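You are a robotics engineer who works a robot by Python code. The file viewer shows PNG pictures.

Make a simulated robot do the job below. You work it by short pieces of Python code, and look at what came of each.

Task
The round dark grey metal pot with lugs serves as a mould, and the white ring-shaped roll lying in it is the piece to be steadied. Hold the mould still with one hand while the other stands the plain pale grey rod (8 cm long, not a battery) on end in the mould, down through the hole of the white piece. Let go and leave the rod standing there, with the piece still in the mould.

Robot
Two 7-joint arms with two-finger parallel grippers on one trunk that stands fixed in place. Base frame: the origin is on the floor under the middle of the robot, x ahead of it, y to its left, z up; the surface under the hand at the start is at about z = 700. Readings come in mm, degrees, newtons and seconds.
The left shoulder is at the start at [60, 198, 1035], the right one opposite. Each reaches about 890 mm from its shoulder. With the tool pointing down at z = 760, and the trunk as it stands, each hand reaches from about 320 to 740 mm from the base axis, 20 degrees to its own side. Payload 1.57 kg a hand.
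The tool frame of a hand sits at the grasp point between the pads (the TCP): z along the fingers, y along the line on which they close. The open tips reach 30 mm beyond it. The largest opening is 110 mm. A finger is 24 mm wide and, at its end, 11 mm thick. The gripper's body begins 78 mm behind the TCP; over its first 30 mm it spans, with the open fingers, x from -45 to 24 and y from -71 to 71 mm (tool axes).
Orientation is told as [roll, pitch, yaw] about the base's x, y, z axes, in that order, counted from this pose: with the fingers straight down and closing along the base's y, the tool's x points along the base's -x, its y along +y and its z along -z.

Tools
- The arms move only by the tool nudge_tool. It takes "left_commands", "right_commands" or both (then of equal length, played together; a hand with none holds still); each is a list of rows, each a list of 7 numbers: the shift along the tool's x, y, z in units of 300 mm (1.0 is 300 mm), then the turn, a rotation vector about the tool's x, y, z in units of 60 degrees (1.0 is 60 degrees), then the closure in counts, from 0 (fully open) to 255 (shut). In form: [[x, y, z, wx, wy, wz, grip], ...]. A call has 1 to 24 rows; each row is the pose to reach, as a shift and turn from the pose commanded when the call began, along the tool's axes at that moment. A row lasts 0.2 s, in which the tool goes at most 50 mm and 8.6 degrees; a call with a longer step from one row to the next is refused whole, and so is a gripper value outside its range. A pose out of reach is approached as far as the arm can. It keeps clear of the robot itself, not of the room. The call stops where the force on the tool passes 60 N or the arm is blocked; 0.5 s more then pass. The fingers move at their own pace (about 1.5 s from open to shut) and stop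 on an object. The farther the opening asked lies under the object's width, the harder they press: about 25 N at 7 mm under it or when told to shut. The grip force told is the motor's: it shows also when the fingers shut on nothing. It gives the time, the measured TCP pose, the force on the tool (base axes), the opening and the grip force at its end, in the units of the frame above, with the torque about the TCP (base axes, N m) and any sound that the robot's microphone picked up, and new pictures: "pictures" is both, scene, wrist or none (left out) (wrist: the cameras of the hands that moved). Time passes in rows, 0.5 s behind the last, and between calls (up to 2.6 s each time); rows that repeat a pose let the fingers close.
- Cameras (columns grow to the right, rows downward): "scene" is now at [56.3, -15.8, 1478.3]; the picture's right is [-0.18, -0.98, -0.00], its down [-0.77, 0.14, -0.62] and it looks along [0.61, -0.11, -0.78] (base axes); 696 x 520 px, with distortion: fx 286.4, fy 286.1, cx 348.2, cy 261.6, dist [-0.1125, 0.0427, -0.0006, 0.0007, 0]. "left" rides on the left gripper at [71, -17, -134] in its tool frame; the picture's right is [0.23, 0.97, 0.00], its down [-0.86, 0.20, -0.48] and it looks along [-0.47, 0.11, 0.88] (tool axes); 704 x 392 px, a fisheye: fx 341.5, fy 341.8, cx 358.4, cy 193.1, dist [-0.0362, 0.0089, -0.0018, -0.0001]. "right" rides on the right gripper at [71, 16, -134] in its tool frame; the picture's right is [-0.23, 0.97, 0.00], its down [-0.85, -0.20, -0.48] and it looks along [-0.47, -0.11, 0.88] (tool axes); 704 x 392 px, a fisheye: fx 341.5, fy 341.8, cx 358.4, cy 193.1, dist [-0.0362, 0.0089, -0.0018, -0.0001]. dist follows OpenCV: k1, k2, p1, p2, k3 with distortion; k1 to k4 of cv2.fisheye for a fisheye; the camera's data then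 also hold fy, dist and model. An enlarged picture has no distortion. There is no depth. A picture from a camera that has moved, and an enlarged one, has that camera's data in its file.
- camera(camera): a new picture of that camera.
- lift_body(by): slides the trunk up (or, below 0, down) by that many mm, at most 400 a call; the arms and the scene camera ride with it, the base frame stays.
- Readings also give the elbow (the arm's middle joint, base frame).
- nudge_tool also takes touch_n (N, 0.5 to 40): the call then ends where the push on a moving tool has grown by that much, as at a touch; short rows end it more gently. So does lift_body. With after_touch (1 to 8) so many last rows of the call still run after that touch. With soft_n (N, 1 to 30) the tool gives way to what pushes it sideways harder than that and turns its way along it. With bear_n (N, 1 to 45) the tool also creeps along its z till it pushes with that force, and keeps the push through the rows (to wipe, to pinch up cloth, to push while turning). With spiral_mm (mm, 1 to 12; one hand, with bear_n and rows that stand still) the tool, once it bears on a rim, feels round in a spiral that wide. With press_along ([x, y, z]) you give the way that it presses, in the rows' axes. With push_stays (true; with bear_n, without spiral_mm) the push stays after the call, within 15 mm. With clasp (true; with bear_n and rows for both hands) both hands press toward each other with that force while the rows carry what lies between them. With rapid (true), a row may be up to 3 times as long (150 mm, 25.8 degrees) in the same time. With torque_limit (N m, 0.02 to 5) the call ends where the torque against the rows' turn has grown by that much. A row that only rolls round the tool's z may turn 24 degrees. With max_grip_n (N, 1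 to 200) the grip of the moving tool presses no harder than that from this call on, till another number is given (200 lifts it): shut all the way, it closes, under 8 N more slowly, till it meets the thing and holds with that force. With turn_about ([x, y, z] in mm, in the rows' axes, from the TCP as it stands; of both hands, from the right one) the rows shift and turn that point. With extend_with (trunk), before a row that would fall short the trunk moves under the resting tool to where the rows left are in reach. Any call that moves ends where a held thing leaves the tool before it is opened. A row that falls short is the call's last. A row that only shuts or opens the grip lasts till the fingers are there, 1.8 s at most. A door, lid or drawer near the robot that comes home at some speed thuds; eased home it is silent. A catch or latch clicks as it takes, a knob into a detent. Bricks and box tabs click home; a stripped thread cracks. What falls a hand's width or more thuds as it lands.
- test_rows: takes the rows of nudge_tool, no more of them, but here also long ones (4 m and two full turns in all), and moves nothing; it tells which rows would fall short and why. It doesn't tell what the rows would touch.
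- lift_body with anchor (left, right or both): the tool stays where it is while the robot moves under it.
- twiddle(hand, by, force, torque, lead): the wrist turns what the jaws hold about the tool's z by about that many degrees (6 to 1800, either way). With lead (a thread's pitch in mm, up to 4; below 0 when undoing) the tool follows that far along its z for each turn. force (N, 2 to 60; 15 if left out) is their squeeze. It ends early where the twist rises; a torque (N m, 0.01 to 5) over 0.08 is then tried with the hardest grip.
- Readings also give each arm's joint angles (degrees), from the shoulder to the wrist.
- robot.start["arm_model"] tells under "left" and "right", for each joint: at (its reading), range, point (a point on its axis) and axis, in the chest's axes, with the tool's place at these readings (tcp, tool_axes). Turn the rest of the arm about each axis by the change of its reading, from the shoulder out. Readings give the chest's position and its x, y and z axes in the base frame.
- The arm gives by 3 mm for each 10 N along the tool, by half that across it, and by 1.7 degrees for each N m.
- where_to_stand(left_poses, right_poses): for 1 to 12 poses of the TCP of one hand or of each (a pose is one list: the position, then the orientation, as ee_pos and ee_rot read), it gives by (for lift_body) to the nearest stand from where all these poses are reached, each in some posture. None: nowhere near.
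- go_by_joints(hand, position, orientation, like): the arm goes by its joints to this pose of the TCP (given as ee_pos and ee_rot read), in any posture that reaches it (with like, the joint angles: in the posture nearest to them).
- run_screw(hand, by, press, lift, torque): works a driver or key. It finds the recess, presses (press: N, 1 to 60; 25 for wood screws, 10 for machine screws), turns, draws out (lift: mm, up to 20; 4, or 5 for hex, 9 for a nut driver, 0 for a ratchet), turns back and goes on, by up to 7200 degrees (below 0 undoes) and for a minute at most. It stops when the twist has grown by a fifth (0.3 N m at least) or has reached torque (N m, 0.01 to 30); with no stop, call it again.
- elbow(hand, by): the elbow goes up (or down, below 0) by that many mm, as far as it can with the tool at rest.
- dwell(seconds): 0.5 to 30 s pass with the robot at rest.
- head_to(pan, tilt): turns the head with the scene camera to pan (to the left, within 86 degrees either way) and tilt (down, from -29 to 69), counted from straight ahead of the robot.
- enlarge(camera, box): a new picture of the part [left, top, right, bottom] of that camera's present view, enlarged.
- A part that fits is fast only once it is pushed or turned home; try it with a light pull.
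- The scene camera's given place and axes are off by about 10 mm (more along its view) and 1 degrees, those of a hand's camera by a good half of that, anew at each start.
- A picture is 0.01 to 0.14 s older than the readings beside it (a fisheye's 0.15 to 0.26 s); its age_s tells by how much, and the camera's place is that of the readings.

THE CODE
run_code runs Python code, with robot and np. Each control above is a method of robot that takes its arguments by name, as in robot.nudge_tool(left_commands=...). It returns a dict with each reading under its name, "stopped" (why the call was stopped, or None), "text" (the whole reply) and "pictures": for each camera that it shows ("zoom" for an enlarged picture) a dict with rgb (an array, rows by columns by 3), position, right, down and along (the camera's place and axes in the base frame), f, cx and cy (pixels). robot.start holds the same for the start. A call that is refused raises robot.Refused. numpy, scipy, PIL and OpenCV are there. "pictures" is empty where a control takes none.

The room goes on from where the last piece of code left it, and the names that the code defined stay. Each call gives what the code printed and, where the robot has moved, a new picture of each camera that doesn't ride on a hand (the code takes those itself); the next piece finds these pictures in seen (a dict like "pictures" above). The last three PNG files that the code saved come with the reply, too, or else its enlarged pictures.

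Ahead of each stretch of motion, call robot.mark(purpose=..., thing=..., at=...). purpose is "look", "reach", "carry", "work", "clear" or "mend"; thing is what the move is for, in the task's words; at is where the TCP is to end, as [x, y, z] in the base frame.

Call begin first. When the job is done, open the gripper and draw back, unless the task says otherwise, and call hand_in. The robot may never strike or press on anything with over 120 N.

Request:
begin()

```text
The code runs in /workdir/runs/start0.
time: 0.0
left_ee_pos: [522.0, 150.9, 1008.2]
left_ee_rot: [0.1, 0.0, 0.0]
left_ft_force: [-0.7, 0.5, -0.3]
left_wrist_torque: [-0.01, 0.02, -0.02]
left_grip_width: 110.0
left_grasp_force: 0.1
left_joint angles: [-26.0, 22.7, -14.8, 88.4, -14.5, 74.3, 16.5]
left_elbow: [199.7, 236.3, 1312.6]
right_ee_pos: [533.0, -387.1, 981.6]
right_ee_rot: [0.1, 0.1, 0.1]
right_ft_force: [0.1, 0.5, -0.8]
right_wrist_torque: [0.03, 0.04, 0.0]
right_grip_width: 109.8
right_grasp_force: 0.1
right_joint angles: [1.7, 22.8, -15.9, 78.5, -13.7, 74.2, -12.9]
right_elbow: [211.1, -303.5, 1281.8]
trunk travel left (down, up): [-483.0, 107.0]
chest position: [1.8, -1.9, 1033.7]
chest axes: [[1.0, 0.0, -0.0019], [0.0, 1.0, 0.0005], [0.0019, -0.0005, 1.0]]
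head pan, tilt: [-10.2, 51.6]
at 0 s; pictures: scene
```

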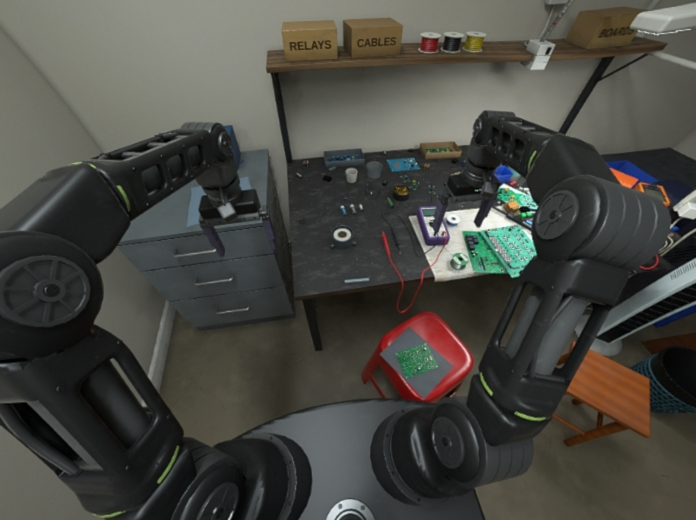

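```python
from PIL import Image
print(robot.start.keys())
print({k:v for k,v in robot.start['pictures']['scene'].items() if k!='rgb'})
def sv(p,name):
    Image.fromarray(np.asarray(p['rgb']).astype('uint8')).save(name)
z1=robot.enlarge(camera='scene',box=[280,140,480,300]); sv(z1['pictures']['zoom'],'z1.png')
z2=robot.enlarge(camera='scene',box=[313,215,373,260]); sv(z2['pictures']['zoom'],'z2.png')
z3=robot.enlarge(camera='scene',box=[327,258,387,303]); sv(z3['pictures']['zoom'],'z3.png')
print(z1['text'])
for z in (z1,z2,z3): print({k:v for k,v in z['pictures']['zoom'].items() if k!='rgb'}, z['pictures']['zoom']['rgb'].shape)
```

```text
dict_keys(['stopped', 'text', 'time', 'left_ee_pos', 'left_ee_rot', 'left_ft_force', 'left_wrist_torque', 'left_grip_width', 'left_grasp_force', 'left_joint angles', 'left_elbow', 'right_ee_pos', 'right_ee_rot', 'right_ft_force', 'right_wrist_torque', 'right_grip_width', 'right_grasp_force', 'right_joint angles', 'right_elbow', 'trunk travel left (down, up)', 'chest position', 'chest axes', 'head pan, tilt', 'pictures', 'arm_model'])
{'position': array([  56.3,  -15.8, 1478.3]), 'right': array([-1.770e-01, -9.842e-01, -2.000e-04]), 'down': array([-0.7721,  0.139 , -0.6201]), 'along': array([ 0.6103, -0.1096, -0.7845]), 'f': 286.4, 'cx': 348.2, 'cy': 261.6, 'fy': 286.1, 'dist': array([-0.1125,  0.0427, -0.0006,  0.0007,  0.    ]), 'model': 'radial', 'age_s': 0.044}
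3.12 times; it has an f, cx and cy of its own
{'position': array([  56.3,  -15.8, 1478.3]), 'right': array([-1.770e-01, -9.842e-01, -2.000e-04]), 'down': array([-0.7721,  0.139 , -0.6201]), 'along': array([ 0.6103, -0.1096, -0.7845]), 'f': 892.3, 'cx': 243.4, 'cy': 394.3, 'age_s': 0.044} (517, 696, 3)
{'position': array([  56.3,  -15.8, 1478.3]), 'right': array([-1.770e-01, -9.842e-01, -2.000e-04]), 'down': array([-0.7721,  0.139 , -0.6201]), 'along': array([ 0.6103, -0.1096, -0.7845]), 'f': 3271.2, 'cx': 407.8, 'cy': 535.1, 'age_s': 0.044} (517, 696, 3)
{'position': array([  56.3,  -15.8, 1478.3]), 'right': array([-1.770e-01, -9.842e-01, -2.000e-04]), 'down': array([-0.7721,  0.139 , -0.6201]), 'along': array([ 0.6103, -0.1096, -0.7845]), 'f': 3277.5, 'cx': 246.4, 'cy': 40.9, 'age_s': 0.044} (517, 696, 3)
at 0 s; pictures: z1.png, z2.png, z3.png
```

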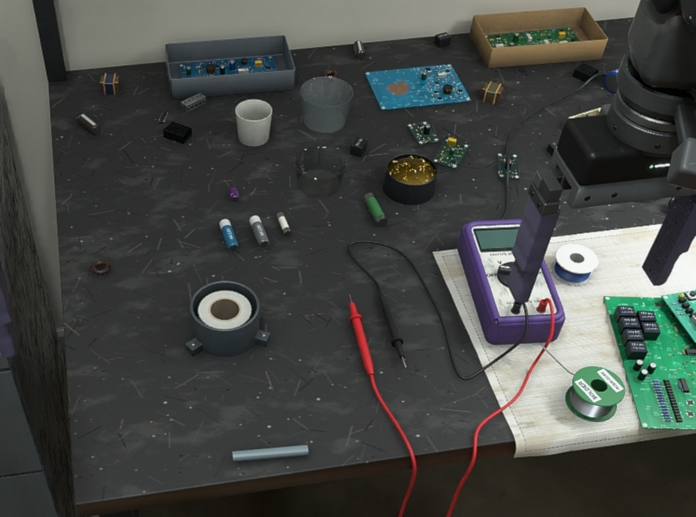

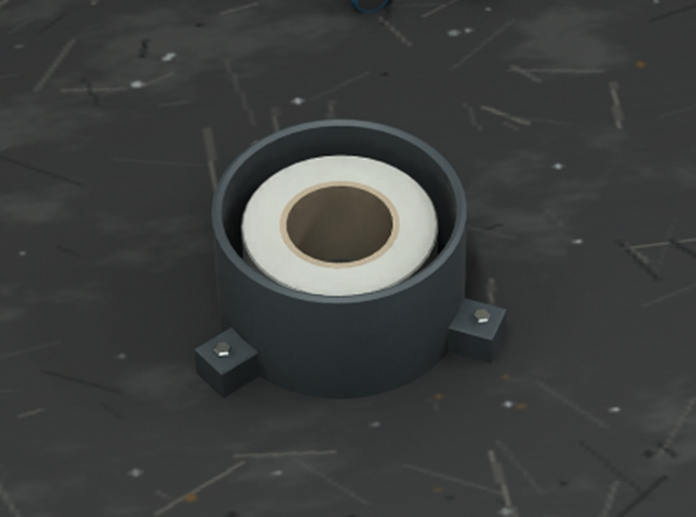

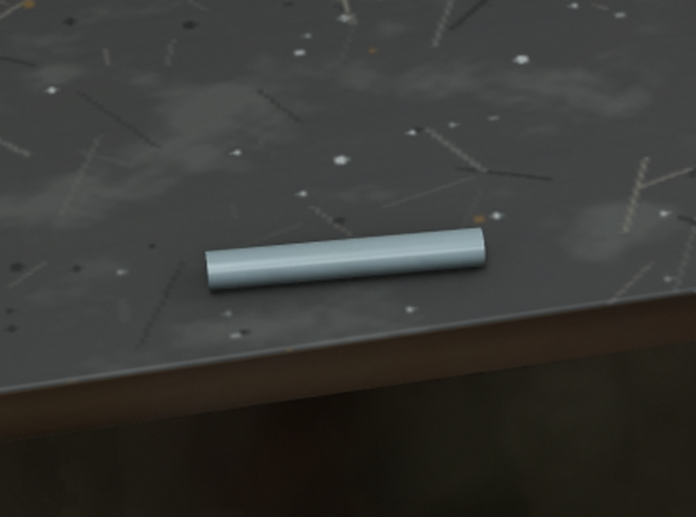

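```python
import cv2
def ray(p,u,v):
    if 'dist' in p and p.get('model')=='radial':
        K=np.array([[p['f'],0,p['cx']],[0,p['fy'],p['cy']],[0,0,1]])
        x,y=cv2.undistortPoints(np.array([[[u,v]]],float),K,np.array(p['dist']))[0,0]
    elif 'dist' in p:
        K=np.array([[p['f'],0,p['cx']],[0,p['fy'],p['cy']],[0,0,1]])
        x,y=cv2.fisheye.undistortPoints(np.array([[[u,v]]],float),K,np.array(p['dist']))[0,0]
    else:
        x=(u-p['cx'])/p['f']; y=(v-p['cy'])/p['f']
    d=x*np.array(p['right'])+y*np.array(p['down'])+np.array(p['along'])
    return np.array(p['position'],float), d/np.linalg.norm(d)
def onz(p,u,v,z):
    o,d=ray(p,u,v); return o+d*(z-o[2])/d[2]
np.set_printoptions(precision=2,suppress=True)
Z1,Z2,Z3=[z['pictures']['zoom'] for z in (z1,z2,z3)]
for z in (695,705,715):
    a=onz(Z3,208,271,z); b=onz(Z3,484,247,z); print(z,a,b,np.linalg.norm(a-b),(a+b)/2)
print('edge',onz(Z3,0,392,700),onz(Z3,696,293,700))
for z in (730,740,750,760):
    a=onz(Z2,212,210,z); b=onz(Z2,467,210,z); c=onz(Z2,340,119,z); d=onz(Z2,340,303,z); print(z,a,b,c,d,np.linalg.norm(a-b),np.linalg.norm(c-d))
print('pot front base', onz(Z2,342,396,700))
print('lugs',onz(Z2,224,394,700),onz(Z2,491,361,700))
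print('table left', onz(Z1,76,503,700),onz(Z1,52,82,700))
for h in ('left','right'):
    r=robot.camera(camera=h); p=r['pictures'][h]; sv(p,h+'.png'); print({k:v for k,v in p.items() if k!='rgb'})
    globals()['P0'+h]=p
```

```text
695 [584.31 -99.34 695.  ] [ 578.42 -179.6   695.  ] 80.47689359850256 [ 581.36 -139.47  695.  ]
705 [577.57 -98.27 705.  ] [ 571.75 -177.51  705.  ] 79.44948527986982 [ 574.66 -137.89  705.  ]
715 [570.83 -97.21 715.  ] [ 565.08 -175.42  715.  ] 78.4220769612371 [ 567.96 -136.31  715.  ]
edge [551.04 -34.75 700.  ] [ 548.81 -234.56  700.  ]
730 [778.48 -82.57 730.  ] [ 764.18 -161.99  730.  ] [ 811.56 -129.15  730.  ] [ 732.1  -115.91  730.  ] 80.69512113630175 80.5574263859465
740 [768.83 -81.68 740.  ] [ 754.72 -160.04  740.  ] [ 801.47 -127.63  740.  ] [ 723.07 -114.57  740.  ] 79.61674186146143 79.48088721200625
750 [759.18 -80.79 750.  ] [ 745.26 -158.09  750.  ] [ 791.37 -126.12  750.  ] [ 714.03 -113.23  750.  ] 78.53836258662106 78.404348038066
760 [749.53 -79.9  760.  ] [ 735.8  -156.13  760.  ] [ 781.28 -124.6   760.  ] [ 705.   -111.89  760.  ] 77.45998331178076 77.32780886412586
pot front base [ 720.2  -114.06  700.  ]
lugs [727.58 -77.73 700.  ] [ 726.26 -162.89  700.  ]
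table left [553.55  67.44 700.  ] [1316.14   56.71  700.  ]
{'position': array([ 450.8,  133.9, 1142.3]), 'right': array([-0.23,  0.97,  0.  ]), 'down': array([0.85, 0.2 , 0.48]), 'along': array([ 0.47,  0.11, -0.88]), 'f': 341.5, 'cx': 358.4, 'cy': 193.1, 'fy': 341.8, 'dist': array([-0.04,  0.01, -0.  , -0.  ]), 'model': 'fisheye', 'age_s': 0.193}
{'position': array([ 463.7, -369.2, 1117.4]), 'right': array([0.23, 0.97, 0.  ]), 'down': array([ 0.86, -0.2 ,  0.48]), 'along': array([ 0.47, -0.11, -0.88]), 'f': 341.5, 'cx': 358.4, 'cy': 193.1, 'fy': 341.8, 'dist': array([-0.04,  0.01, -0.  , -0.  ]), 'model': 'fisheye', 'age_s': 0.177}
at 0 s; pictures: left.png, right.png
```

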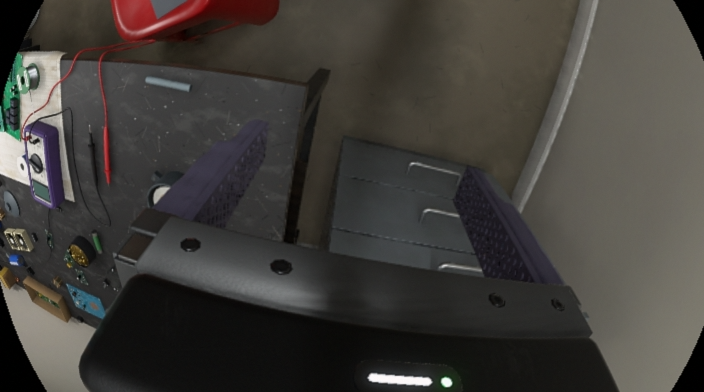

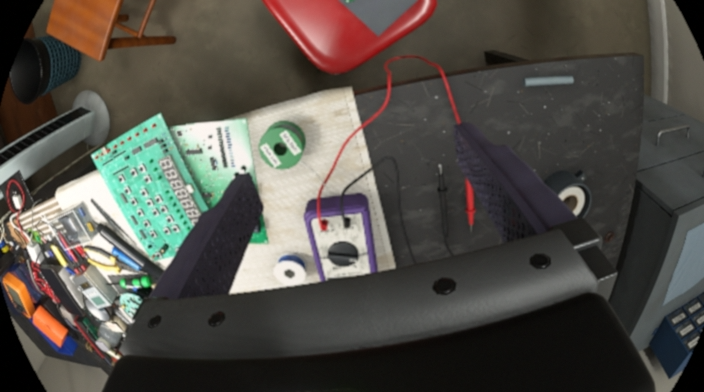

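```python
def zoom(cam,box,name):
    p=robot.enlarge(camera=cam,box=box)['pictures']['zoom']; sv(p,name); return p
L1=zoom('left',[130,60,210,105],'l1.png')
R1=zoom('right',[510,58,590,103],'r1.png')
R2=zoom('right',[520,160,630,225],'r2.png')
```

```text
at 0 s; pictures: l1.png, r1.png, r2.png
```

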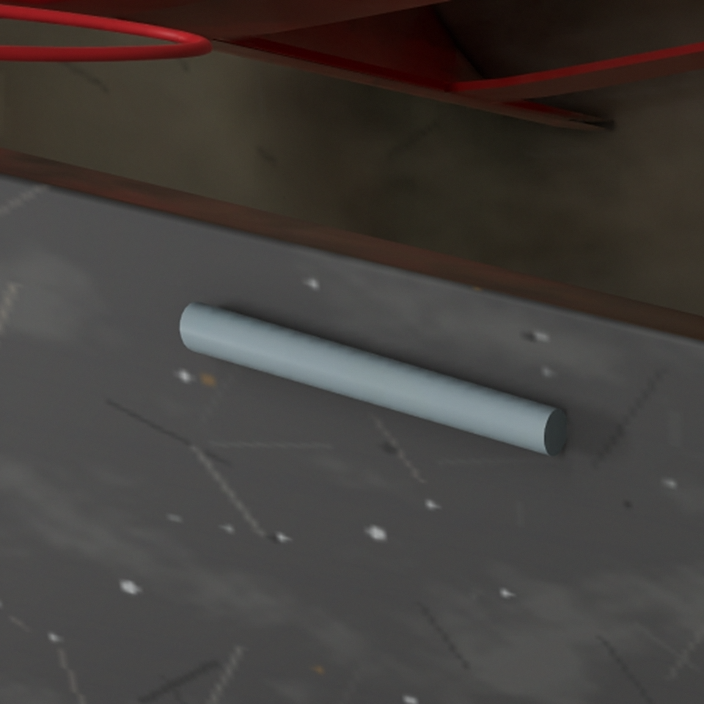

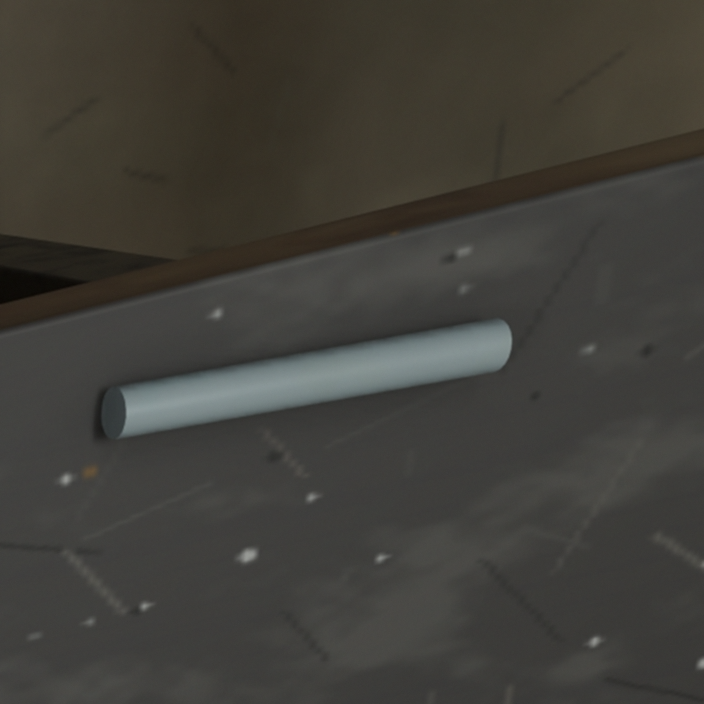

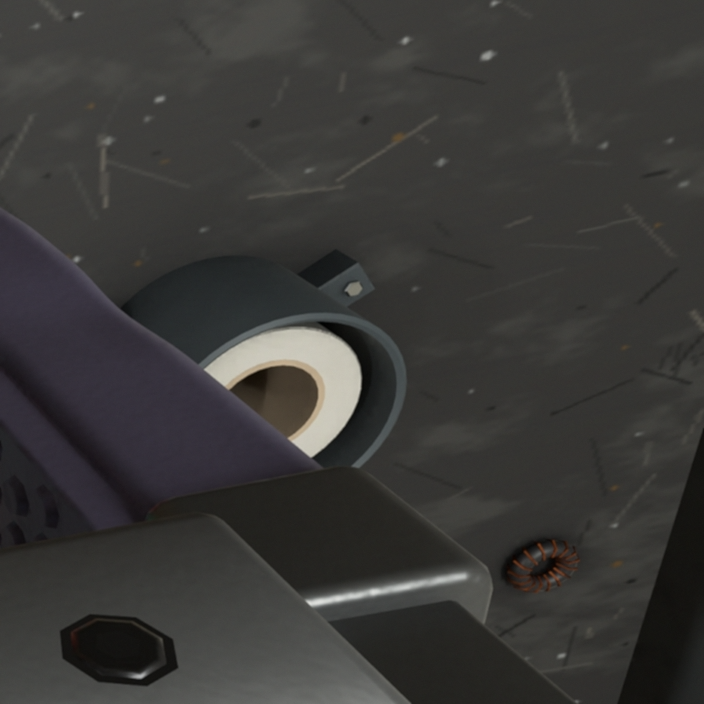

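```python
def tri(*obs):
    A=np.zeros((3,3)); b=np.zeros(3); rs=[ray(*o) for o in obs]
    for o,d in rs:
        M=np.eye(3)-np.outer(d,d); A+=M; b+=M@o
    X=np.linalg.solve(A,b)
    return X,[round(float(np.linalg.norm(np.cross(X-o,d))),1) for o,d in rs]
pts={'rodL':((Z3,208,271),(L1,556,431),(R1,502,344)),
'rodR':((Z3,482,247),(L1,191,326),(R1,114,412)),
'speck':((Z3,341,160),(L1,375,533),(R1,247,555)),
'speck2':((Z3,410,309),(L1,312,283),(R1,216,314)),
'speck3':((Z3,496,215),(L1,184,376),(R1,66,479)),
'speck4':((Z3,121,272),(L1,669,483),(R1,588,349)),
}
for k,o in pts.items():
    print(k,tri(*o),'LR',tri(o[1],o[2]),'SL',tri(o[0],o[1]),'SR',tri(o[0],o[2]))
print('bolt',tri((Z2,222,348),(R2,353,289)))
L2=zoom('left',[125,155,215,225],'l2.png')
```

```text
rodL (array([576.48, -89.02, 701.51]), [9.8, 8.0, 2.9]) LR (array([576.49, -82.61, 696.81]), [0.9, 0.9]) SL (array([584.86, -95.38, 683.76]), [7.5, 7.5]) SR (array([571.05, -96.67, 716.48]), [1.1, 1.1])
rodR (array([ 572.33, -169.75,  698.96]), [8.5, 6.7, 2.8]) LR (array([ 572.21, -164.77,  694.78]), [0.8, 0.8]) SL (array([ 578.9 , -176.92,  684.99]), [6.3, 6.3]) SR (array([ 567.12, -174.67,  713.9 ]), [1.1, 1.1])
speck (array([ 613.56, -135.99,  693.87]), [9.2, 7.3, 2.9]) LR (array([ 613.75, -130.47,  689.48]), [1.1, 1.1]) SL (array([ 622.81, -143.64,  676.48]), [6.7, 6.7]) SR (array([ 606.93, -142.15,  709.72]), [0.9, 0.9])
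speck2 (array([ 557.95, -145.56,  693.6 ]), [9.0, 7.2, 2.6]) LR (array([ 557.58, -140.29,  688.79]), [0.8, 0.8]) SL (array([ 564.04, -151.78,  680.13]), [7.0, 7.0]) SR (array([ 553.29, -151.29,  708.51]), [0.8, 0.8])
speck3 (array([ 586.38, -177.21,  692.87]), [8.9, 7.0, 2.9]) LR (array([ 586.29, -172.16,  688.38]), [1.2, 1.2]) SL (array([ 593.41, -184.78,  678.36]), [6.7, 6.7]) SR (array([ 580.59, -182.16,  708.92]), [1.1, 1.1])
speck4 (array([584.14, -65.51, 695.59]), [9.4, 7.7, 2.5]) LR (array([584.07, -59.35, 690.62]), [0.5, 0.5]) SL (array([592.48, -70.62, 679.01]), [7.5, 7.5]) SR (array([578.83, -73.35, 709.68]), [0.3, 0.3])
bolt (array([724.43, -77.73, 725.52]), [0.2, 0.2])
at 0 s; pictures: l2.png
```

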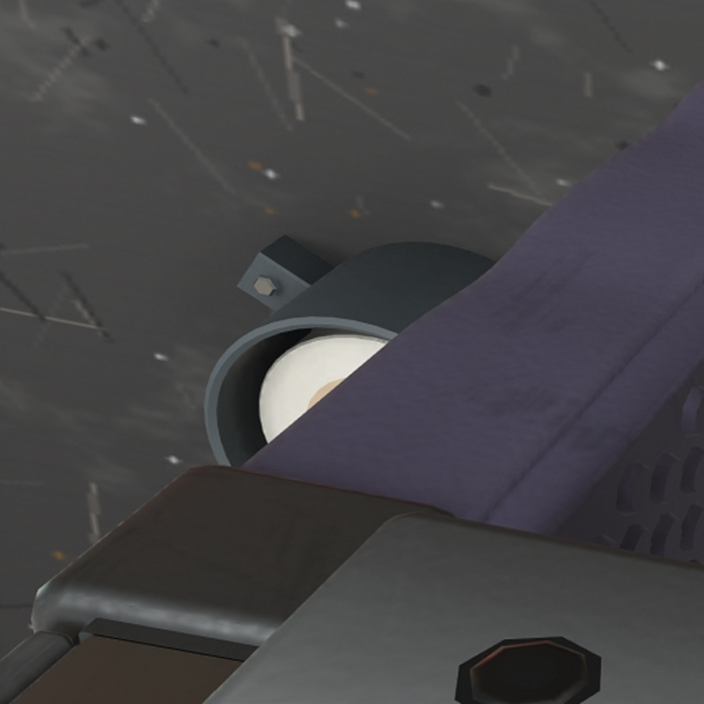

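```python
import json
am=robot.start['arm_model']
for h in ('left','right'):
    print(h)
    for k,v in am[h].items(): print(k,v)
F1=zoom('scene',[180,170,290,265],'f1.png')
F2=zoom('scene',[415,155,525,250],'f2.png')
```

```text
left
at [-25.97, 22.71, -14.83, 88.4, -14.49, 74.3, 16.54]
range [[-129.0, 129.0], [-84.0, 118.0], [-147.0, 147.0], [2.0, 147.0], [-164.0, 164.0], [-81.0, 81.0], [-172.0, 172.0]]
point [[58.3, 143.9, -150.3], [58.1, 199.0, 0.2], [90.0, 213.6, 85.7], [197.4, 237.6, 274.6], [308.0, 214.2, 279.5], [518.4, 151.7, 218.5], [518.6, 151.7, 148.5]]
axis [[-0.0018, 0.3434, 0.9392], [0.4385, 0.8444, -0.3079], [-0.3453, -0.158, -0.9251], [0.2115, 0.9473, -0.2407], [-0.9236, 0.2742, 0.2678], [0.2847, 0.9586, 0.0003], [-0.0029, 0.0005, 1.0]]
slides [False, False, False, False, False, False, False]
tcp [519.1, 151.6, -24.5]
tool_axes [[-1.0, 0.0, -0.0029], [0.0, 1.0, -0.0005], [0.0029, -0.0005, -1.0]]
right
at [1.69, 22.79, -15.85, 78.55, -13.67, 74.15, -12.93]
range [[-129.0, 129.0], [-84.0, 118.0], [-147.0, 147.0], [2.0, 147.0], [-164.0, 164.0], [-81.0, 81.0], [-172.0, 172.0]]
point [[58.3, -143.0, -150.1], [58.1, -197.9, 0.5], [93.7, -228.0, 80.2], [208.5, -304.0, 250.0], [316.4, -337.5, 254.8], [530.2, -386.5, 193.1], [530.4, -386.5, 123.1]]
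axis [[0.0018, 0.3424, -0.9396], [0.0289, 0.9391, 0.3423], [0.3855, -0.3264, 0.863], [0.2797, 0.9327, 0.2278], [0.9383, -0.2153, -0.2705], [0.2237, 0.9747, 0.0004], [0.0027, -0.0002, -1.0]]
slides [False, False, False, False, False, False, False]
tcp [530.9, -386.6, -49.9]
tool_axes [[-1.0, 0.0, -0.0027], [0.0, 1.0, -0.0003], [0.0027, -0.0002, -1.0]]
at 0 s; pictures: f1.png, f2.png
```

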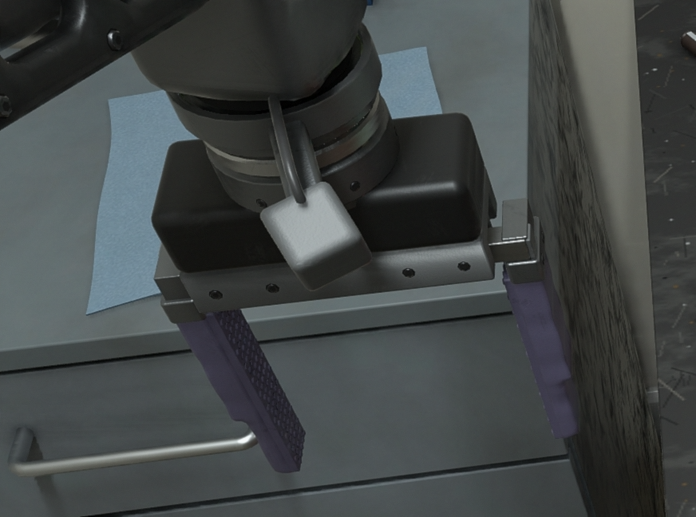

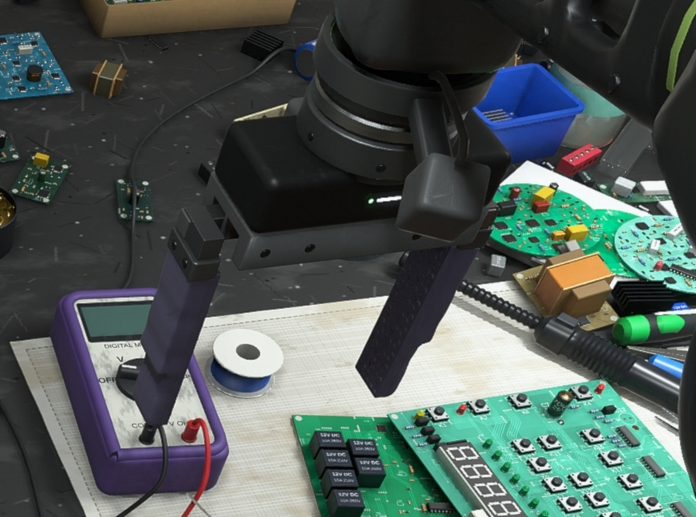

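```python
T1=zoom('right',[205,160,285,240],'t1.png')
T2=zoom('right',[435,110,515,190],'t2.png')
T3=zoom('scene',[466,205,496,232],'t3.png')
```

```text
at 0 s; pictures: t1.png, t2.png, t3.png
```

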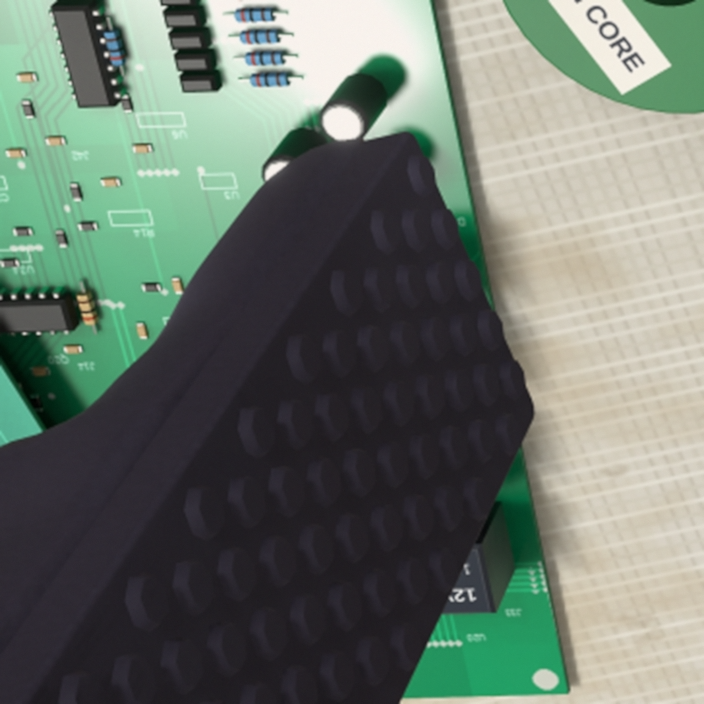

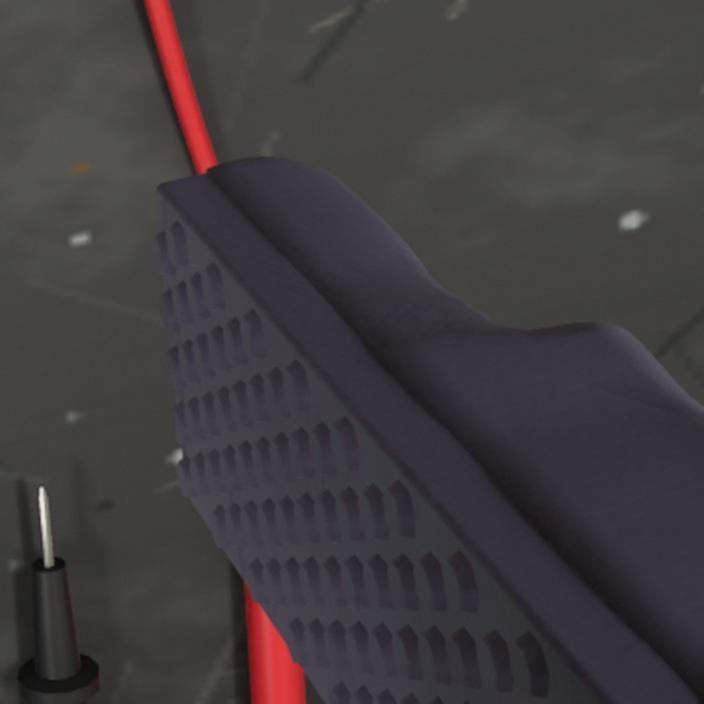

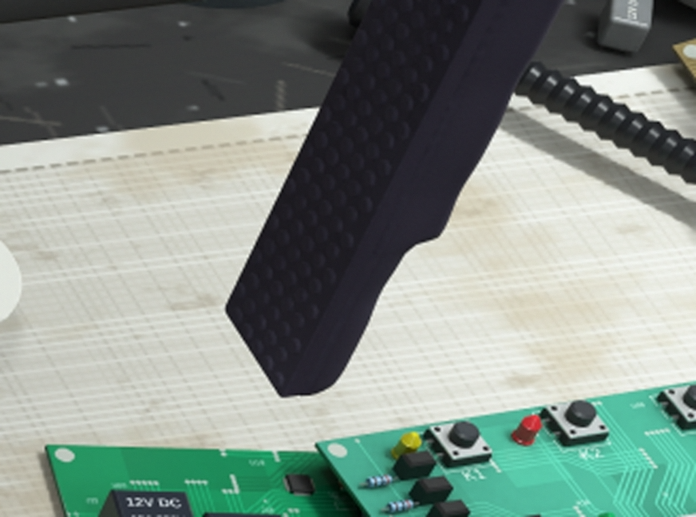

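```python
from scipy.spatial.transform import Rotation as Rot, Slerp
from scipy.optimize import least_squares
R0=np.diag([-1.,1,-1])
def Rm(rpy): return Rot.from_euler('xyz',rpy,degrees=True).as_matrix()@R0
def rpy(R): return Rot.from_matrix(R@R0).as_euler('xyz',degrees=True)
def proj(p,X):
    d=np.array(X)-p['position']; x=d@p['right']; y=d@p['down']; z=d@p['along']
    return np.array([p['cx']+p['f']*x/z,p['cy']+p['f']*y/z]).T
S=robot.start
def pose(r,h): return np.array(r[h+'_ee_pos'],float),Rm(r[h+'_ee_rot'])
pr,Rr=pose(S,'right'); pl,Rl=pose(S,'left')
for x in (12,-12):
    print(x,proj(T1,pr+Rr@[x,-55,30]),proj(T2,pr+Rr@[x,55,30]),proj(T3,pr+Rr@[x,-55,30]))
print(T1['f'],T3['f'])
for h,P in (('left',P0left),('right',P0right)):
    p,R=pose(S,h); print(h,R.T@(P['position']-p),[np.round(R.T@P[k],4).tolist() for k in ('right','down','along')])
print(robot.camera(camera='right').keys())
T4=zoom('left',[225,105,305,185],'t4.png')
T5=zoom('left',[430,150,510,230],'t5.png')
T6=zoom('scene',[205,225,280,262],'t6.png')
```

```text
12 [433.5   71.18] [155.05 143.22] [255.86 390.89]
-12 [556.98 362.24] [186.3  463.98] [195.46 298.78]
2595.9 4183.9
left [  71.2   -16.77 -134.13] [[0.2272, 0.9738, 0.001], [-0.8548, 0.1998, -0.4789], [-0.4665, 0.1079, 0.8779]]
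right [  69.51   18.26 -135.65] [[-0.229, 0.9734, -0.0001], [-0.8544, -0.2012, -0.4789], [-0.4663, -0.1095, 0.8779]]
dict_keys(['stopped', 'text', 'taken', 'pictures'])
at 0 s; pictures: t4.png, t5.png, t6.png
```

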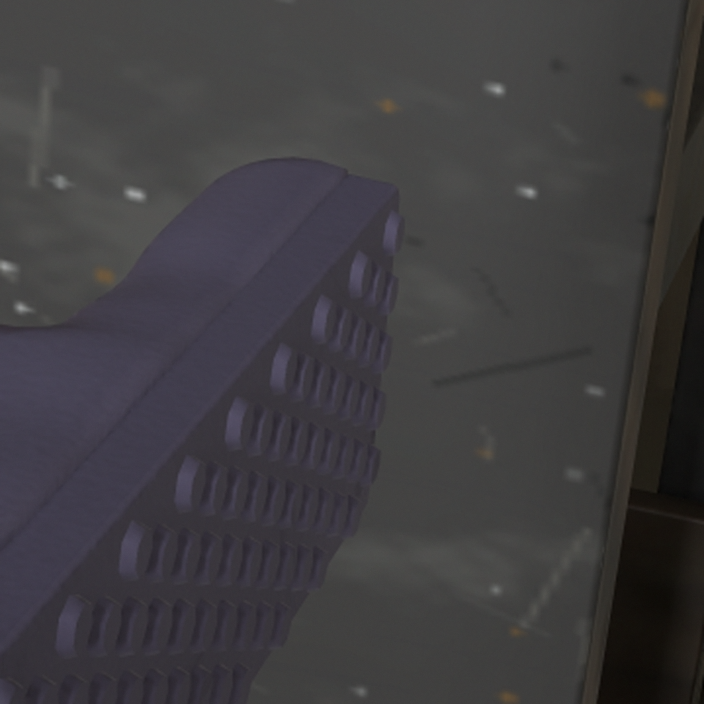

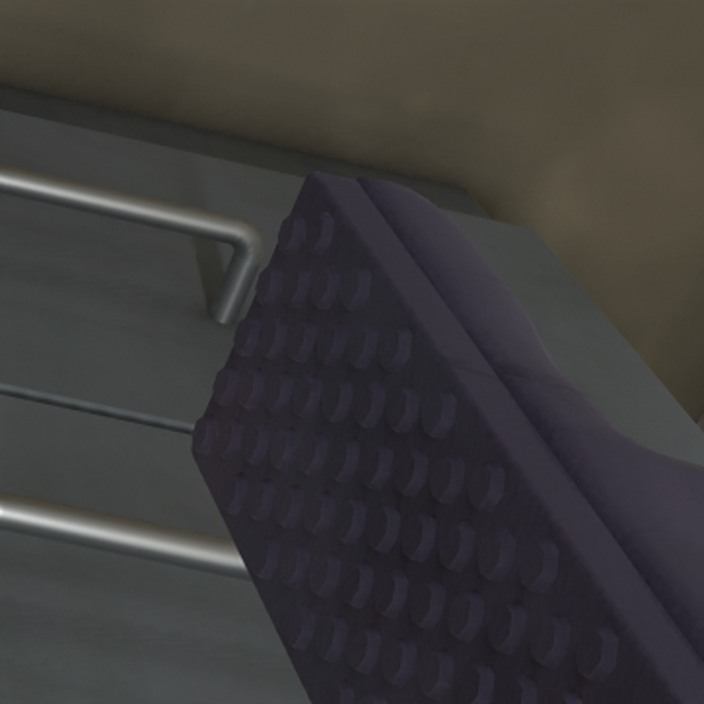

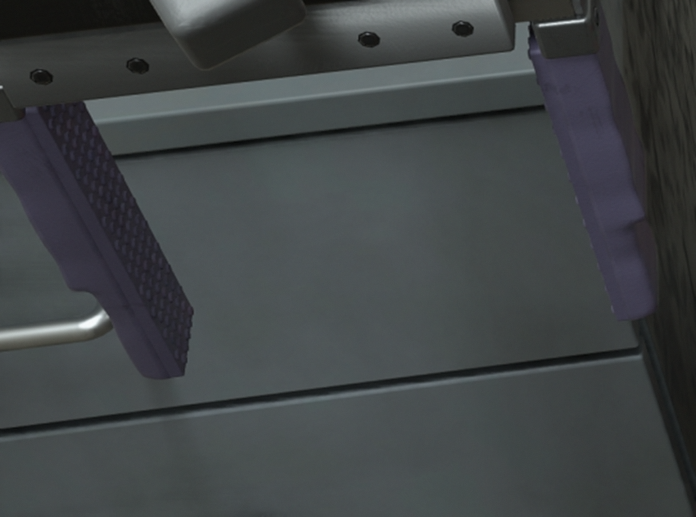

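```python
def tag(p,cam,r):
    p['cam']=cam
    if cam=='scene': p['F']=np.eye(3)
    else: p['F']=pose(r,cam)[1]
    return p
for p in (Z1,Z2,Z3,T3,T6,F1,F2): tag(p,'scene',S)
for p in (L1,L2,T4,T5): tag(p,'left',S)
for p in (R1,R2,T1,T2): tag(p,'right',S)
CAL={c:np.zeros(6) for c in ('scene','left','right')}
def cor(p,cal=None):
    c=(cal or CAL)[p['cam']]; F=p['F']; Q=Rot.from_rotvec(F@np.radians(c[3:])).as_matrix()
    q=dict(p); q['position']=p['position']+F@c[:3]
    for k in ('right','down','along'): q[k]=Q@p[k]
    return q
known=[(T1,413,132,pr+Rr@[12,-55.5,30]),(T1,535,412,pr+Rr@[-12,-55.5,30]),(T2,157,186,pr+Rr@[12,55.5,30]),
(T3,281,397,pr+Rr@[12,-55.5,30]),(T3,225,311,pr+Rr@[-12,-55.5,30]),
(T4,398,186,pl+Rl@[12,-55.5,30]),(T5,313,171,pl+Rl@[12,55.5,30]),(T5,192,452,pl+Rl@[-12,55.5,30]),
(T6,184,376,pl+Rl@[12,55.5,30]),(T6,193,308,pl+Rl@[-12,55.5,30]),(T6,617,320,pl+Rl@[12,-55.5,30])]
free={k:list(v) for k,v in pts.items()}
free['boltL']=[(Z2,222,348),(R2,353,289)]
free['boltR']=[(Z2,482,315),(L2,264,286)]
free['speck5']=[(Z2,508,404),(L2,271,174),(R2,77,259)]
free['speck6']=[(Z2,614,409),(L2,138,120)]
free['speck7']=[(Z2,375,424),(L2,436,204),(R2,204,230)]
free['speck8']=[(Z2,136,472),(R2,442,162)]
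free['speck9']=[(L2,659,65),(R2,159,99)]
free['speck10']=[(Z2,577,241),(L2,173,460)]
def angres(q,u,v,X):
    o,d=ray(q,u,v); e=X-o; w=e-(e@d)*d
    return np.array([w@q['right'],w@q['down']])
def BA(ztp=(700,5)):
    keys=list(free); X0=np.concatenate([tri(*free[k])[0] for k in keys])
    def un(x):
        cal={c:x[6*i:6*i+6] for i,c in enumerate(('scene','left','right'))}
        return cal,x[18],dict(zip(keys,x[19:].reshape(-1,3)))
    def f(x):
        cal,zt,X=un(x); r=[]
        r+=list(cal['scene']/[7,7,7,.7,.7,.7])
        for c in ('left','right'): r+=list(cal[c]/[4,4,4,.4,.4,.4])
        r.append((zt-ztp[0])/ztp[1])
        for p,u,v,Y in known: r+=list(angres(cor(p,cal),u,v,Y)/(0.8 if p['cam']=='scene' else 0.4))
        for k in keys:
            for p,u,v in free[k]: r+=list(angres(cor(p,cal),u,v,X[k])/0.6)
            if k.startswith('speck'): r.append((X[k][2]-zt)/0.2)
        r.append((np.linalg.norm(X['rodL']-X['rodR'])-80)/0.5)
        return np.array(r)
    s=least_squares(f,np.r_[np.zeros(18),700,X0]); cal,zt,X=un(s.x)
    print('cost',s.cost,'n',len(s.fun),'max',abs(s.fun).max(),'zt',zt); print(cal)
    return cal,zt,X
CAL,zt,X=BA()
for k,v in X.items(): print(k,v)
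```

```text
cost 2223.689662171733 n 124 max 41.06248682582036 zt 733.3148538717825
{'scene': array([-23.25, -13.3 ,   3.06,   1.11,  -1.23,   1.37]), 'left': array([-1.75,  4.32, -5.85,  2.34,  0.68,  1.33]), 'right': array([  2.33, -14.89,  -1.13,  -4.63,   0.47,  -1.77])}
rodL [556.49 -80.68 744.  ]
rodR [ 553.39 -159.75  739.97]
speck [ 593.08 -126.06  733.57]
speck2 [ 540.16 -136.02  733.42]
speck3 [ 567.03 -166.11  733.43]
speck4 [565.61 -58.47 733.65]
boltL [705.11 -59.87 756.3 ]
boltR [ 700.28 -138.17  759.1 ]
speck5 [ 683.74 -144.22  733.77]
speck6 [ 676.51 -177.24  733.51]
speck7 [ 682.69 -103.11  733.85]
speck8 [677.9  -26.14 733.69]
speck9 [637.06 -79.15 731.09]
speck10 [ 764.86 -179.57  733.21]
at 0 s; pictures: none, as the robot has not moved
```

```python
import itertools
for k,o in free.items():
    print(k,[(a[0]['cam'][0]+b[0]['cam'][0],)+tri(a,b) for a,b in itertools.combinations(o,2)])
del free['speck9']
CAL,zt,X=BA()
for k,v in X.items(): print(k,v)
```

```text
rodL [('sl', array([584.86, -95.38, 683.76]), [7.5, 7.5]), ('sr', array([571.05, -96.67, 716.48]), [1.1, 1.1]), ('lr', array([576.49, -82.61, 696.81]), [0.9, 0.9])]
rodR [('sl', array([ 578.9 , -176.92,  684.99]), [6.3, 6.3]), ('sr', array([ 567.12, -174.67,  713.9 ]), [1.1, 1.1]), ('lr', array([ 572.21, -164.77,  694.78]), [0.8, 0.8])]
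speck [('sl', array([ 622.81, -143.64,  676.48]), [6.7, 6.7]), ('sr', array([ 606.93, -142.15,  709.72]), [0.9, 0.9]), ('lr', array([ 613.75, -130.47,  689.48]), [1.1, 1.1])]
speck2 [('sl', array([ 564.04, -151.78,  680.13]), [7.0, 7.0]), ('sr', array([ 553.29, -151.29,  708.51]), [0.8, 0.8]), ('lr', array([ 557.58, -140.29,  688.79]), [0.8, 0.8])]
speck3 [('sl', array([ 593.41, -184.78,  678.36]), [6.7, 6.7]), ('sr', array([ 580.59, -182.16,  708.92]), [1.1, 1.1]), ('lr', array([ 586.29, -172.16,  688.38]), [1.2, 1.2])]
speck4 [('sl', array([592.48, -70.62, 679.01]), [7.5, 7.5]), ('sr', array([578.83, -73.35, 709.68]), [0.3, 0.3]), ('lr', array([584.07, -59.35, 690.62]), [0.5, 0.5])]
boltL [('sr', array([724.43, -77.73, 725.52]), [0.2, 0.2])]
boltR [('sl', array([ 756.  , -164.74,  680.55]), [5.8, 5.8])]
speck5 [('sl', array([ 726.47, -167.39,  668.86]), [6.2, 6.2]), ('sr', array([ 698.59, -162.12,  712.5 ]), [1.1, 1.1]), ('lr', array([ 710.81, -150.2 ,  689.47]), [2.0, 2.0])]
speck6 [('sl', array([ 716.77, -200.43,  670.8 ]), [6.1, 6.1])]
speck7 [('sl', array([ 726.02, -123.19,  668.23]), [6.5, 6.5]), ('sr', array([ 697.69, -120.46,  712.32]), [0.8, 0.8]), ('lr', array([ 709.17, -106.97,  690.27]), [1.9, 1.9])]
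speck8 [('sr', array([690.72, -46.  , 712.63]), [0.2, 0.2])]
speck9 [('lr', array([691.28, -80.46, 610.62]), [2.2, 2.2])]
speck10 [('sl', array([ 842.12, -218.63,  635.54]), [7.8, 7.8])]
cost 375.8564924796061 n 119 max 16.3581631718117 zt 715.3052519015744
{'scene': array([-21.05, -12.67,   5.08,   0.97,  -0.95,   1.36]), 'left': array([-1.41, -0.11, -4.52,  1.14,  0.32,  0.36]), 'right': array([ 3.24, -4.66,  0.44, -1.94, -0.07, -0.24])}
rodL [568.76 -84.27 721.49]
rodR [ 564.71 -163.95  719.44]
speck [ 604.61 -130.09  715.3 ]
speck2 [ 550.18 -140.06  715.24]
speck3 [ 577.75 -170.82  715.25]
speck4 [576.37 -61.01 715.35]
boltL [725.72 -62.44 729.76]
boltR [ 719.07 -142.69  735.61]
speck5 [ 698.35 -148.86  715.37]
speck6 [ 690.47 -180.69  715.4 ]
speck7 [ 697.27 -106.78  715.41]
speck8 [692.15 -30.13 715.38]
speck10 [ 781.53 -182.53  715.07]
at 0 s; pictures: none, as the robot has not moved
```

```python
del free['speck10']
CAL,zt,X=BA()
for k,v in X.items(): print(k,v)
for p,u,v,Y in known: print(p['cam'],angres(cor(p),u,v,Y))
q=cor(Z2)
for z in zt+np.array([35,40,45,50]):
    a=onz(q,212,210,z); b=onz(q,467,210,z); c=onz(q,340,119,z); d=onz(q,340,303,z); print(z,(c+d)/2,d,np.linalg.norm(a-b),np.linalg.norm(c-d))
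print('base front',onz(q,342,396,zt))
for z in zt+np.array([25,30,35,40]):
    a=onz(q,242,226,z); b=onz(q,437,226,z); c=onz(q,340,186,z); d=onz(q,340,263,z); print('ring',z,(c+d)/2,np.linalg.norm(a-b),np.linalg.norm(c-d))
```

```text
cost 9.067323181064184 n 114 max 1.6724193017118496 zt 698.29939826886
{'scene': array([-3.53,  5.22, 11.71,  0.08,  0.41,  0.46]), 'left': array([ 0.15, -2.68, -4.32,  0.4 , -0.06,  0.14]), 'right': array([ 2.59,  1.43,  2.91, -0.11, -0.16,  0.38])}
rodL [574.92 -88.34 704.53]
rodR [ 570.04 -168.42  704.01]
speck [ 611.31 -134.91  698.3 ]
speck2 [ 555.84 -144.54  698.29]
speck3 [ 583.85 -175.99  698.29]
speck4 [582.68 -64.55 698.29]
boltL [733.72 -67.74 711.49]
boltR [ 733.54 -151.12  711.62]
speck5 [ 706.88 -154.67  698.3 ]
speck6 [ 698.93 -187.39  698.3 ]
speck7 [ 705.85 -111.92  698.3 ]
speck8 [698.97 -35.28 698.31]
right [-0.15 -0.3 ]
right [0.24 0.31]
right [-0.13 -0.11]
scene [0.39 0.46]
scene [-0.09 -0.63]
left [0.06 0.02]
left [ 0.04 -0.23]
left [-0.08  0.26]
scene [ 0.03 -0.05]
scene [ 0.01 -0.33]
scene [-0.24  0.31]
733.29939826886 [ 766.65 -110.99  733.3 ] [ 726.99 -104.71  733.3 ] 81.0306512963104 80.32488407278113
738.29939826886 [ 761.94 -110.33  738.3 ] [ 722.53 -104.08  738.3 ] 80.49523538361608 79.79413156826735
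743.29939826886 [ 757.22 -109.67  743.3 ] [ 718.08 -103.46  743.3 ] 79.95981947092176 79.26337906375355
748.29939826886 [ 752.5 -109.   748.3] [ 713.62 -102.84  748.3 ] 79.42440355822737 78.73262655923988
base front [ 718.97 -103.49  698.3 ]
ring 723.29939826886 [ 769.42 -111.26  723.3 ] 62.525400470139054 33.80676376925253
ring 728.29939826886 [ 764.75 -110.61  728.3 ] 62.117647856100696 33.586296627971684
ring 733.29939826886 [ 760.08 -109.95  733.3 ] 61.709895242062316 33.365829486690835
ring 738.29939826886 [ 755.4 -109.3  738.3] 61.30214262802394 33.145362345409985
at 0 s; pictures: none, as the robot has not moved
```

```python
def ori(head,tilt):  # tool z leans toward heading by tilt from straight down; camera on the underside
    return Rot.from_euler('z',head,degrees=True).as_matrix()@Rot.from_euler('y',-tilt,degrees=True).as_matrix()@R0
def cnt(w): return float(np.clip(255*(1-w/110),0,255))
def row(base,p,R,g):
    p0,Rb=base
    return [float(v) for v in np.r_[Rb.T@(p-p0)/300,np.degrees(Rot.from_matrix(Rb.T@R).as_rotvec())/60,g]]
def fk(h,q,r=None):
    r=r or S; m=am[h]; T=np.eye(4); P=[]
    for a,pt,ax,qq in zip(m['at'],m['point'],m['axis'],q):
        P.append((T@np.r_[pt,1])[:3])
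        Q=Rot.from_rotvec(np.array(ax)/np.linalg.norm(ax)*np.radians(qq-a)).as_matrix(); M=np.eye(4); M[:3,:3]=Q; M[:3,3]=np.array(pt)-Q@pt; T=T@M
    C=np.array(r['chest axes']).T; c=np.array(r['chest position'])
    return c+C@(T@np.r_[m['tcp'],1])[:3], C@T[:3,:3]@np.array(m['tool_axes']).T, np.array([c+C@x for x in P])
def ik(h,p,R,q0):
    rg=np.array(am[h]['range'])
    def f(q):
        a,B,_=fk(h,q); return np.r_[a-p,5*np.degrees(Rot.from_matrix(B@R.T).as_rotvec()),0.02*(q-q0)]
    s=least_squares(f,np.clip(q0,rg[:,0]+.1,rg[:,1]-.1),bounds=(rg[:,0],rg[:,1])); return s.x,np.linalg.norm(s.fun[:6])
top=X['rodL'].copy(); b=X['rodR']-X['rodL']; b[2]=0; b/=np.linalg.norm(b)
hd=np.degrees(np.arctan2(-b[1],-b[0])); Rg=ori(hd,-20)
corner=top+10*b; corner[2]=zt+0.8
pg=corner-Rg@[-12,0,30]; print(hd,pg,Rg)
top_t=Rg.T@(top-pg); b_t=Rg.T@b; print(top_t,b_t)
pot=np.array([758,-109.8,zt])
qg,e=ik('right',pg,Rg,np.array(S['right_joint angles'])); print('grasp',qg,e,fk('right',qg)[2][[3,5]])
for hh in (35,45,55):
    Rf=ori(hh,70); pf=pot+[0,0,83]-Rf@top_t
    print(hh,pf,Rf@b_t,ik('right',pf,Rf,qg),ik('right',pf+[0,0,60],Rf,qg))
    print(robot.test_rows(right_commands=[row((pr,Rr),pg+[0,0,50],Rg,160),row((pr,Rr),pg,Rg,160),row((pr,Rr),pg+[0,0,80],Rg,160),row((pr,Rr),pf+[0,0,60],Rf,160),row((pr,Rr),pf,Rf,160)])['text'])
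for hh,tt in ((-45,55),(-50,60),(-55,55),(-60,55),(-60,60)):
    Rh=ori(hh,tt); ph=pot+[0,0,33]-Rh[:,2]*15
    print(hh,tt,ph,ik('left',ph,Rh,np.array(S['left_joint angles'])))
    print(robot.test_rows(left_commands=[row((pl,Rl),ph-70*Rh[:,2],Rh,0),row((pl,Rl),ph,Rh,0)])['text'])
```

```text
86.51189917788898 [574.25 -99.34 731.39] [[-0.06 -1.   -0.02]
 [-0.94  0.06 -0.34]
 [ 0.34  0.   -0.94]]
[-19.54   0.    21.48] [ 0.94 -0.    0.34]
grasp [-19.08  65.01  -5.1   74.48 -38.49  61.19 -44.67] 0.0052440881355258345 [[ 339.08 -145.74 1157.57]
 [ 579.26  -16.43  959.76]]
35 [ 735.99 -125.21  770.28] [-0. -0. -1.] (array([ 50.61,  82.29,  56.43,  84.62, -47.31,  -2.07, -48.44]), np.float64(0.018441244011596133)) (array([ 47.95,  71.03,  53.98,  89.77, -42.93,  -3.58, -42.01]), np.float64(0.015786678767716653))
every row is in reach
45 [ 739.   -128.8   770.28] [ 0. -0. -1.] (array([ 51.99,  89.07,  65.35,  74.52, -29.8 ,  17.65, -77.11]), np.float64(0.016456365671000363)) (array([ 51.37,  80.17,  64.81,  80.02, -29.18,  16.32, -69.14]), np.float64(0.01523442940339867))
every row is in reach
55 [ 742.59 -131.81  770.28] [ 0. -0. -1.] (array([ 45.39,  87.78,  61.24,  60.21, -12.32,  34.78, -93.72]), np.float64(0.014794016529748058)) (array([ 46.12,  80.46,  62.28,  66.62, -13.24,  33.32, -86.54]), np.float64(0.014355037092152082))
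every row is in reach
-45 55 [ 749.31 -101.11  739.9 ] (array([  6.62,  82.43,  30.47,  60.76, -40.07,   4.59, -24.62]), np.float64(0.030344262145012766))
every row is in reach
-50 60 [749.65 -99.85 738.8 ] (array([ 16.05,  90.07,  46.3 ,  58.39, -37.93,   9.13, -46.98]), np.float64(0.037765040621102794))
every row is in reach
-55 55 [750.95 -99.73 739.9 ] (array([ 10.69,  88.44,  40.88,  50.73, -21.68,  19.26, -59.4 ]), np.float64(0.030096451723214793))
every row is in reach
-60 55 [751.86 -99.16 739.9 ] (array([  8.49,  90.22,  38.99,  43.09, -10.42,  27.42, -71.98]), np.float64(0.02946710377313165))
every row is in reach
-60 60 [751.5  -98.55 738.8 ] (array([ 13.16,  93.26,  46.57,  44.87, -12.05,  25.59, -78.23]), np.float64(0.031267264835585055))
every row is in reach
at 0 s; pictures: scene
```

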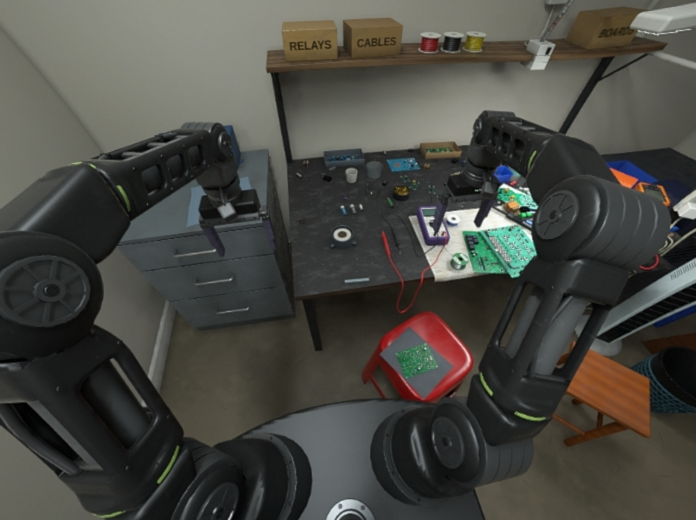

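```python
SC=tag(dict(S['pictures']['scene']),'scene',S)
print('cabinet foot',onz(cor(SC),293,316,0),onz(cor(SC),197,329,0))
def ss(t): t=np.clip(t,0,1); return t*t*(3-2*t)
def bez(P,t):
    P=[np.array(p,float) for p in P]
    while len(P)>1: P=[(1-t)*a+t*b for a,b in zip(P[:-1],P[1:])]
    return P[0]
def sl(Ra,Rb,t): return Ra@Rot.from_rotvec(t*Rot.from_matrix(Ra.T@Rb).as_rotvec()).as_matrix()
def steps(rows):
    a=np.vstack([np.zeros(7),rows]); 
    return np.linalg.norm(np.diff(a[:,:3],axis=0),axis=1).max()*300, np.linalg.norm(np.diff(a[:,3:6],axis=0),axis=1).max()*60
pre=pg+[0,0,40]
n=18; rows=[]
for i in range(1,n+1):
    t=ss(i/n)
    rows.append(row((pr,Rr),bez([pr,pre+[0,-40,130],pre],t),sl(Rr,Rg,t),cnt(110+(34-110)*min(1,i/12))))
print(steps(rows)); print(robot.test_rows(right_commands=rows)['text'])
robot.mark(purpose='reach',thing='plain pale grey rod',at=pg.tolist())
r1=robot.nudge_tool(right_commands=rows,pictures='wrist'); print(r1['text'])
cmdR=(pre,Rg); print(pre,rpy(Rg))
sv(r1['pictures']['right'],'w.png')
```

```text
cabinet foot [856.54 176.13   0.  ] [858.6  733.58   0.  ]
(np.float64(32.38556290973273), np.float64(7.323806748771966))
every row is in reach
time: 4.5
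left_ee_pos: [522.1, 151.4, 1008.4]
left_ee_rot: [0.1, 0.1, 0.0]
left_ft_force: [0.1, 0.4, -0.2]
left_wrist_torque: [0.01, 0.0, 0.04]
left_grip_width: 110.0
left_grasp_force: 0.0
left_joint angles: [-26.0, 22.7, -14.8, 88.3, -14.5, 74.4, 16.6]
left_elbow: [199.7, 236.3, 1312.6]
right_ee_pos: [575.1, -99.3, 772.1]
right_ee_rot: [-0.2, 20.1, 86.2]
right_ft_force: [0.5, 0.2, -0.3]
right_wrist_torque: [0.02, -0.01, 0.01]
right_grip_width: 33.6
right_grasp_force: 0.0
right_joint angles: [-18.6, 60.0, -2.3, 76.2, -40.0, 65.1, -44.6]
right_elbow: [328.4, -159.2, 1177.9]
right joints allow a turn about the tool's z of: [270.0, -130.0]
trunk travel left (down, up): [-483.0, 107.0]
chest position: [1.7, 0.0, 1034.9]
chest axes: [[1.0, 0.0, -0.0022], [0.0, 1.0, -0.0003], [0.0022, 0.0003, 1.0]]
head pan, tilt: [-10.2, 51.6]
[574.25 -99.34 771.39] [ 0.   20.   86.51]
at 4 s; pictures: scene, w.png
```

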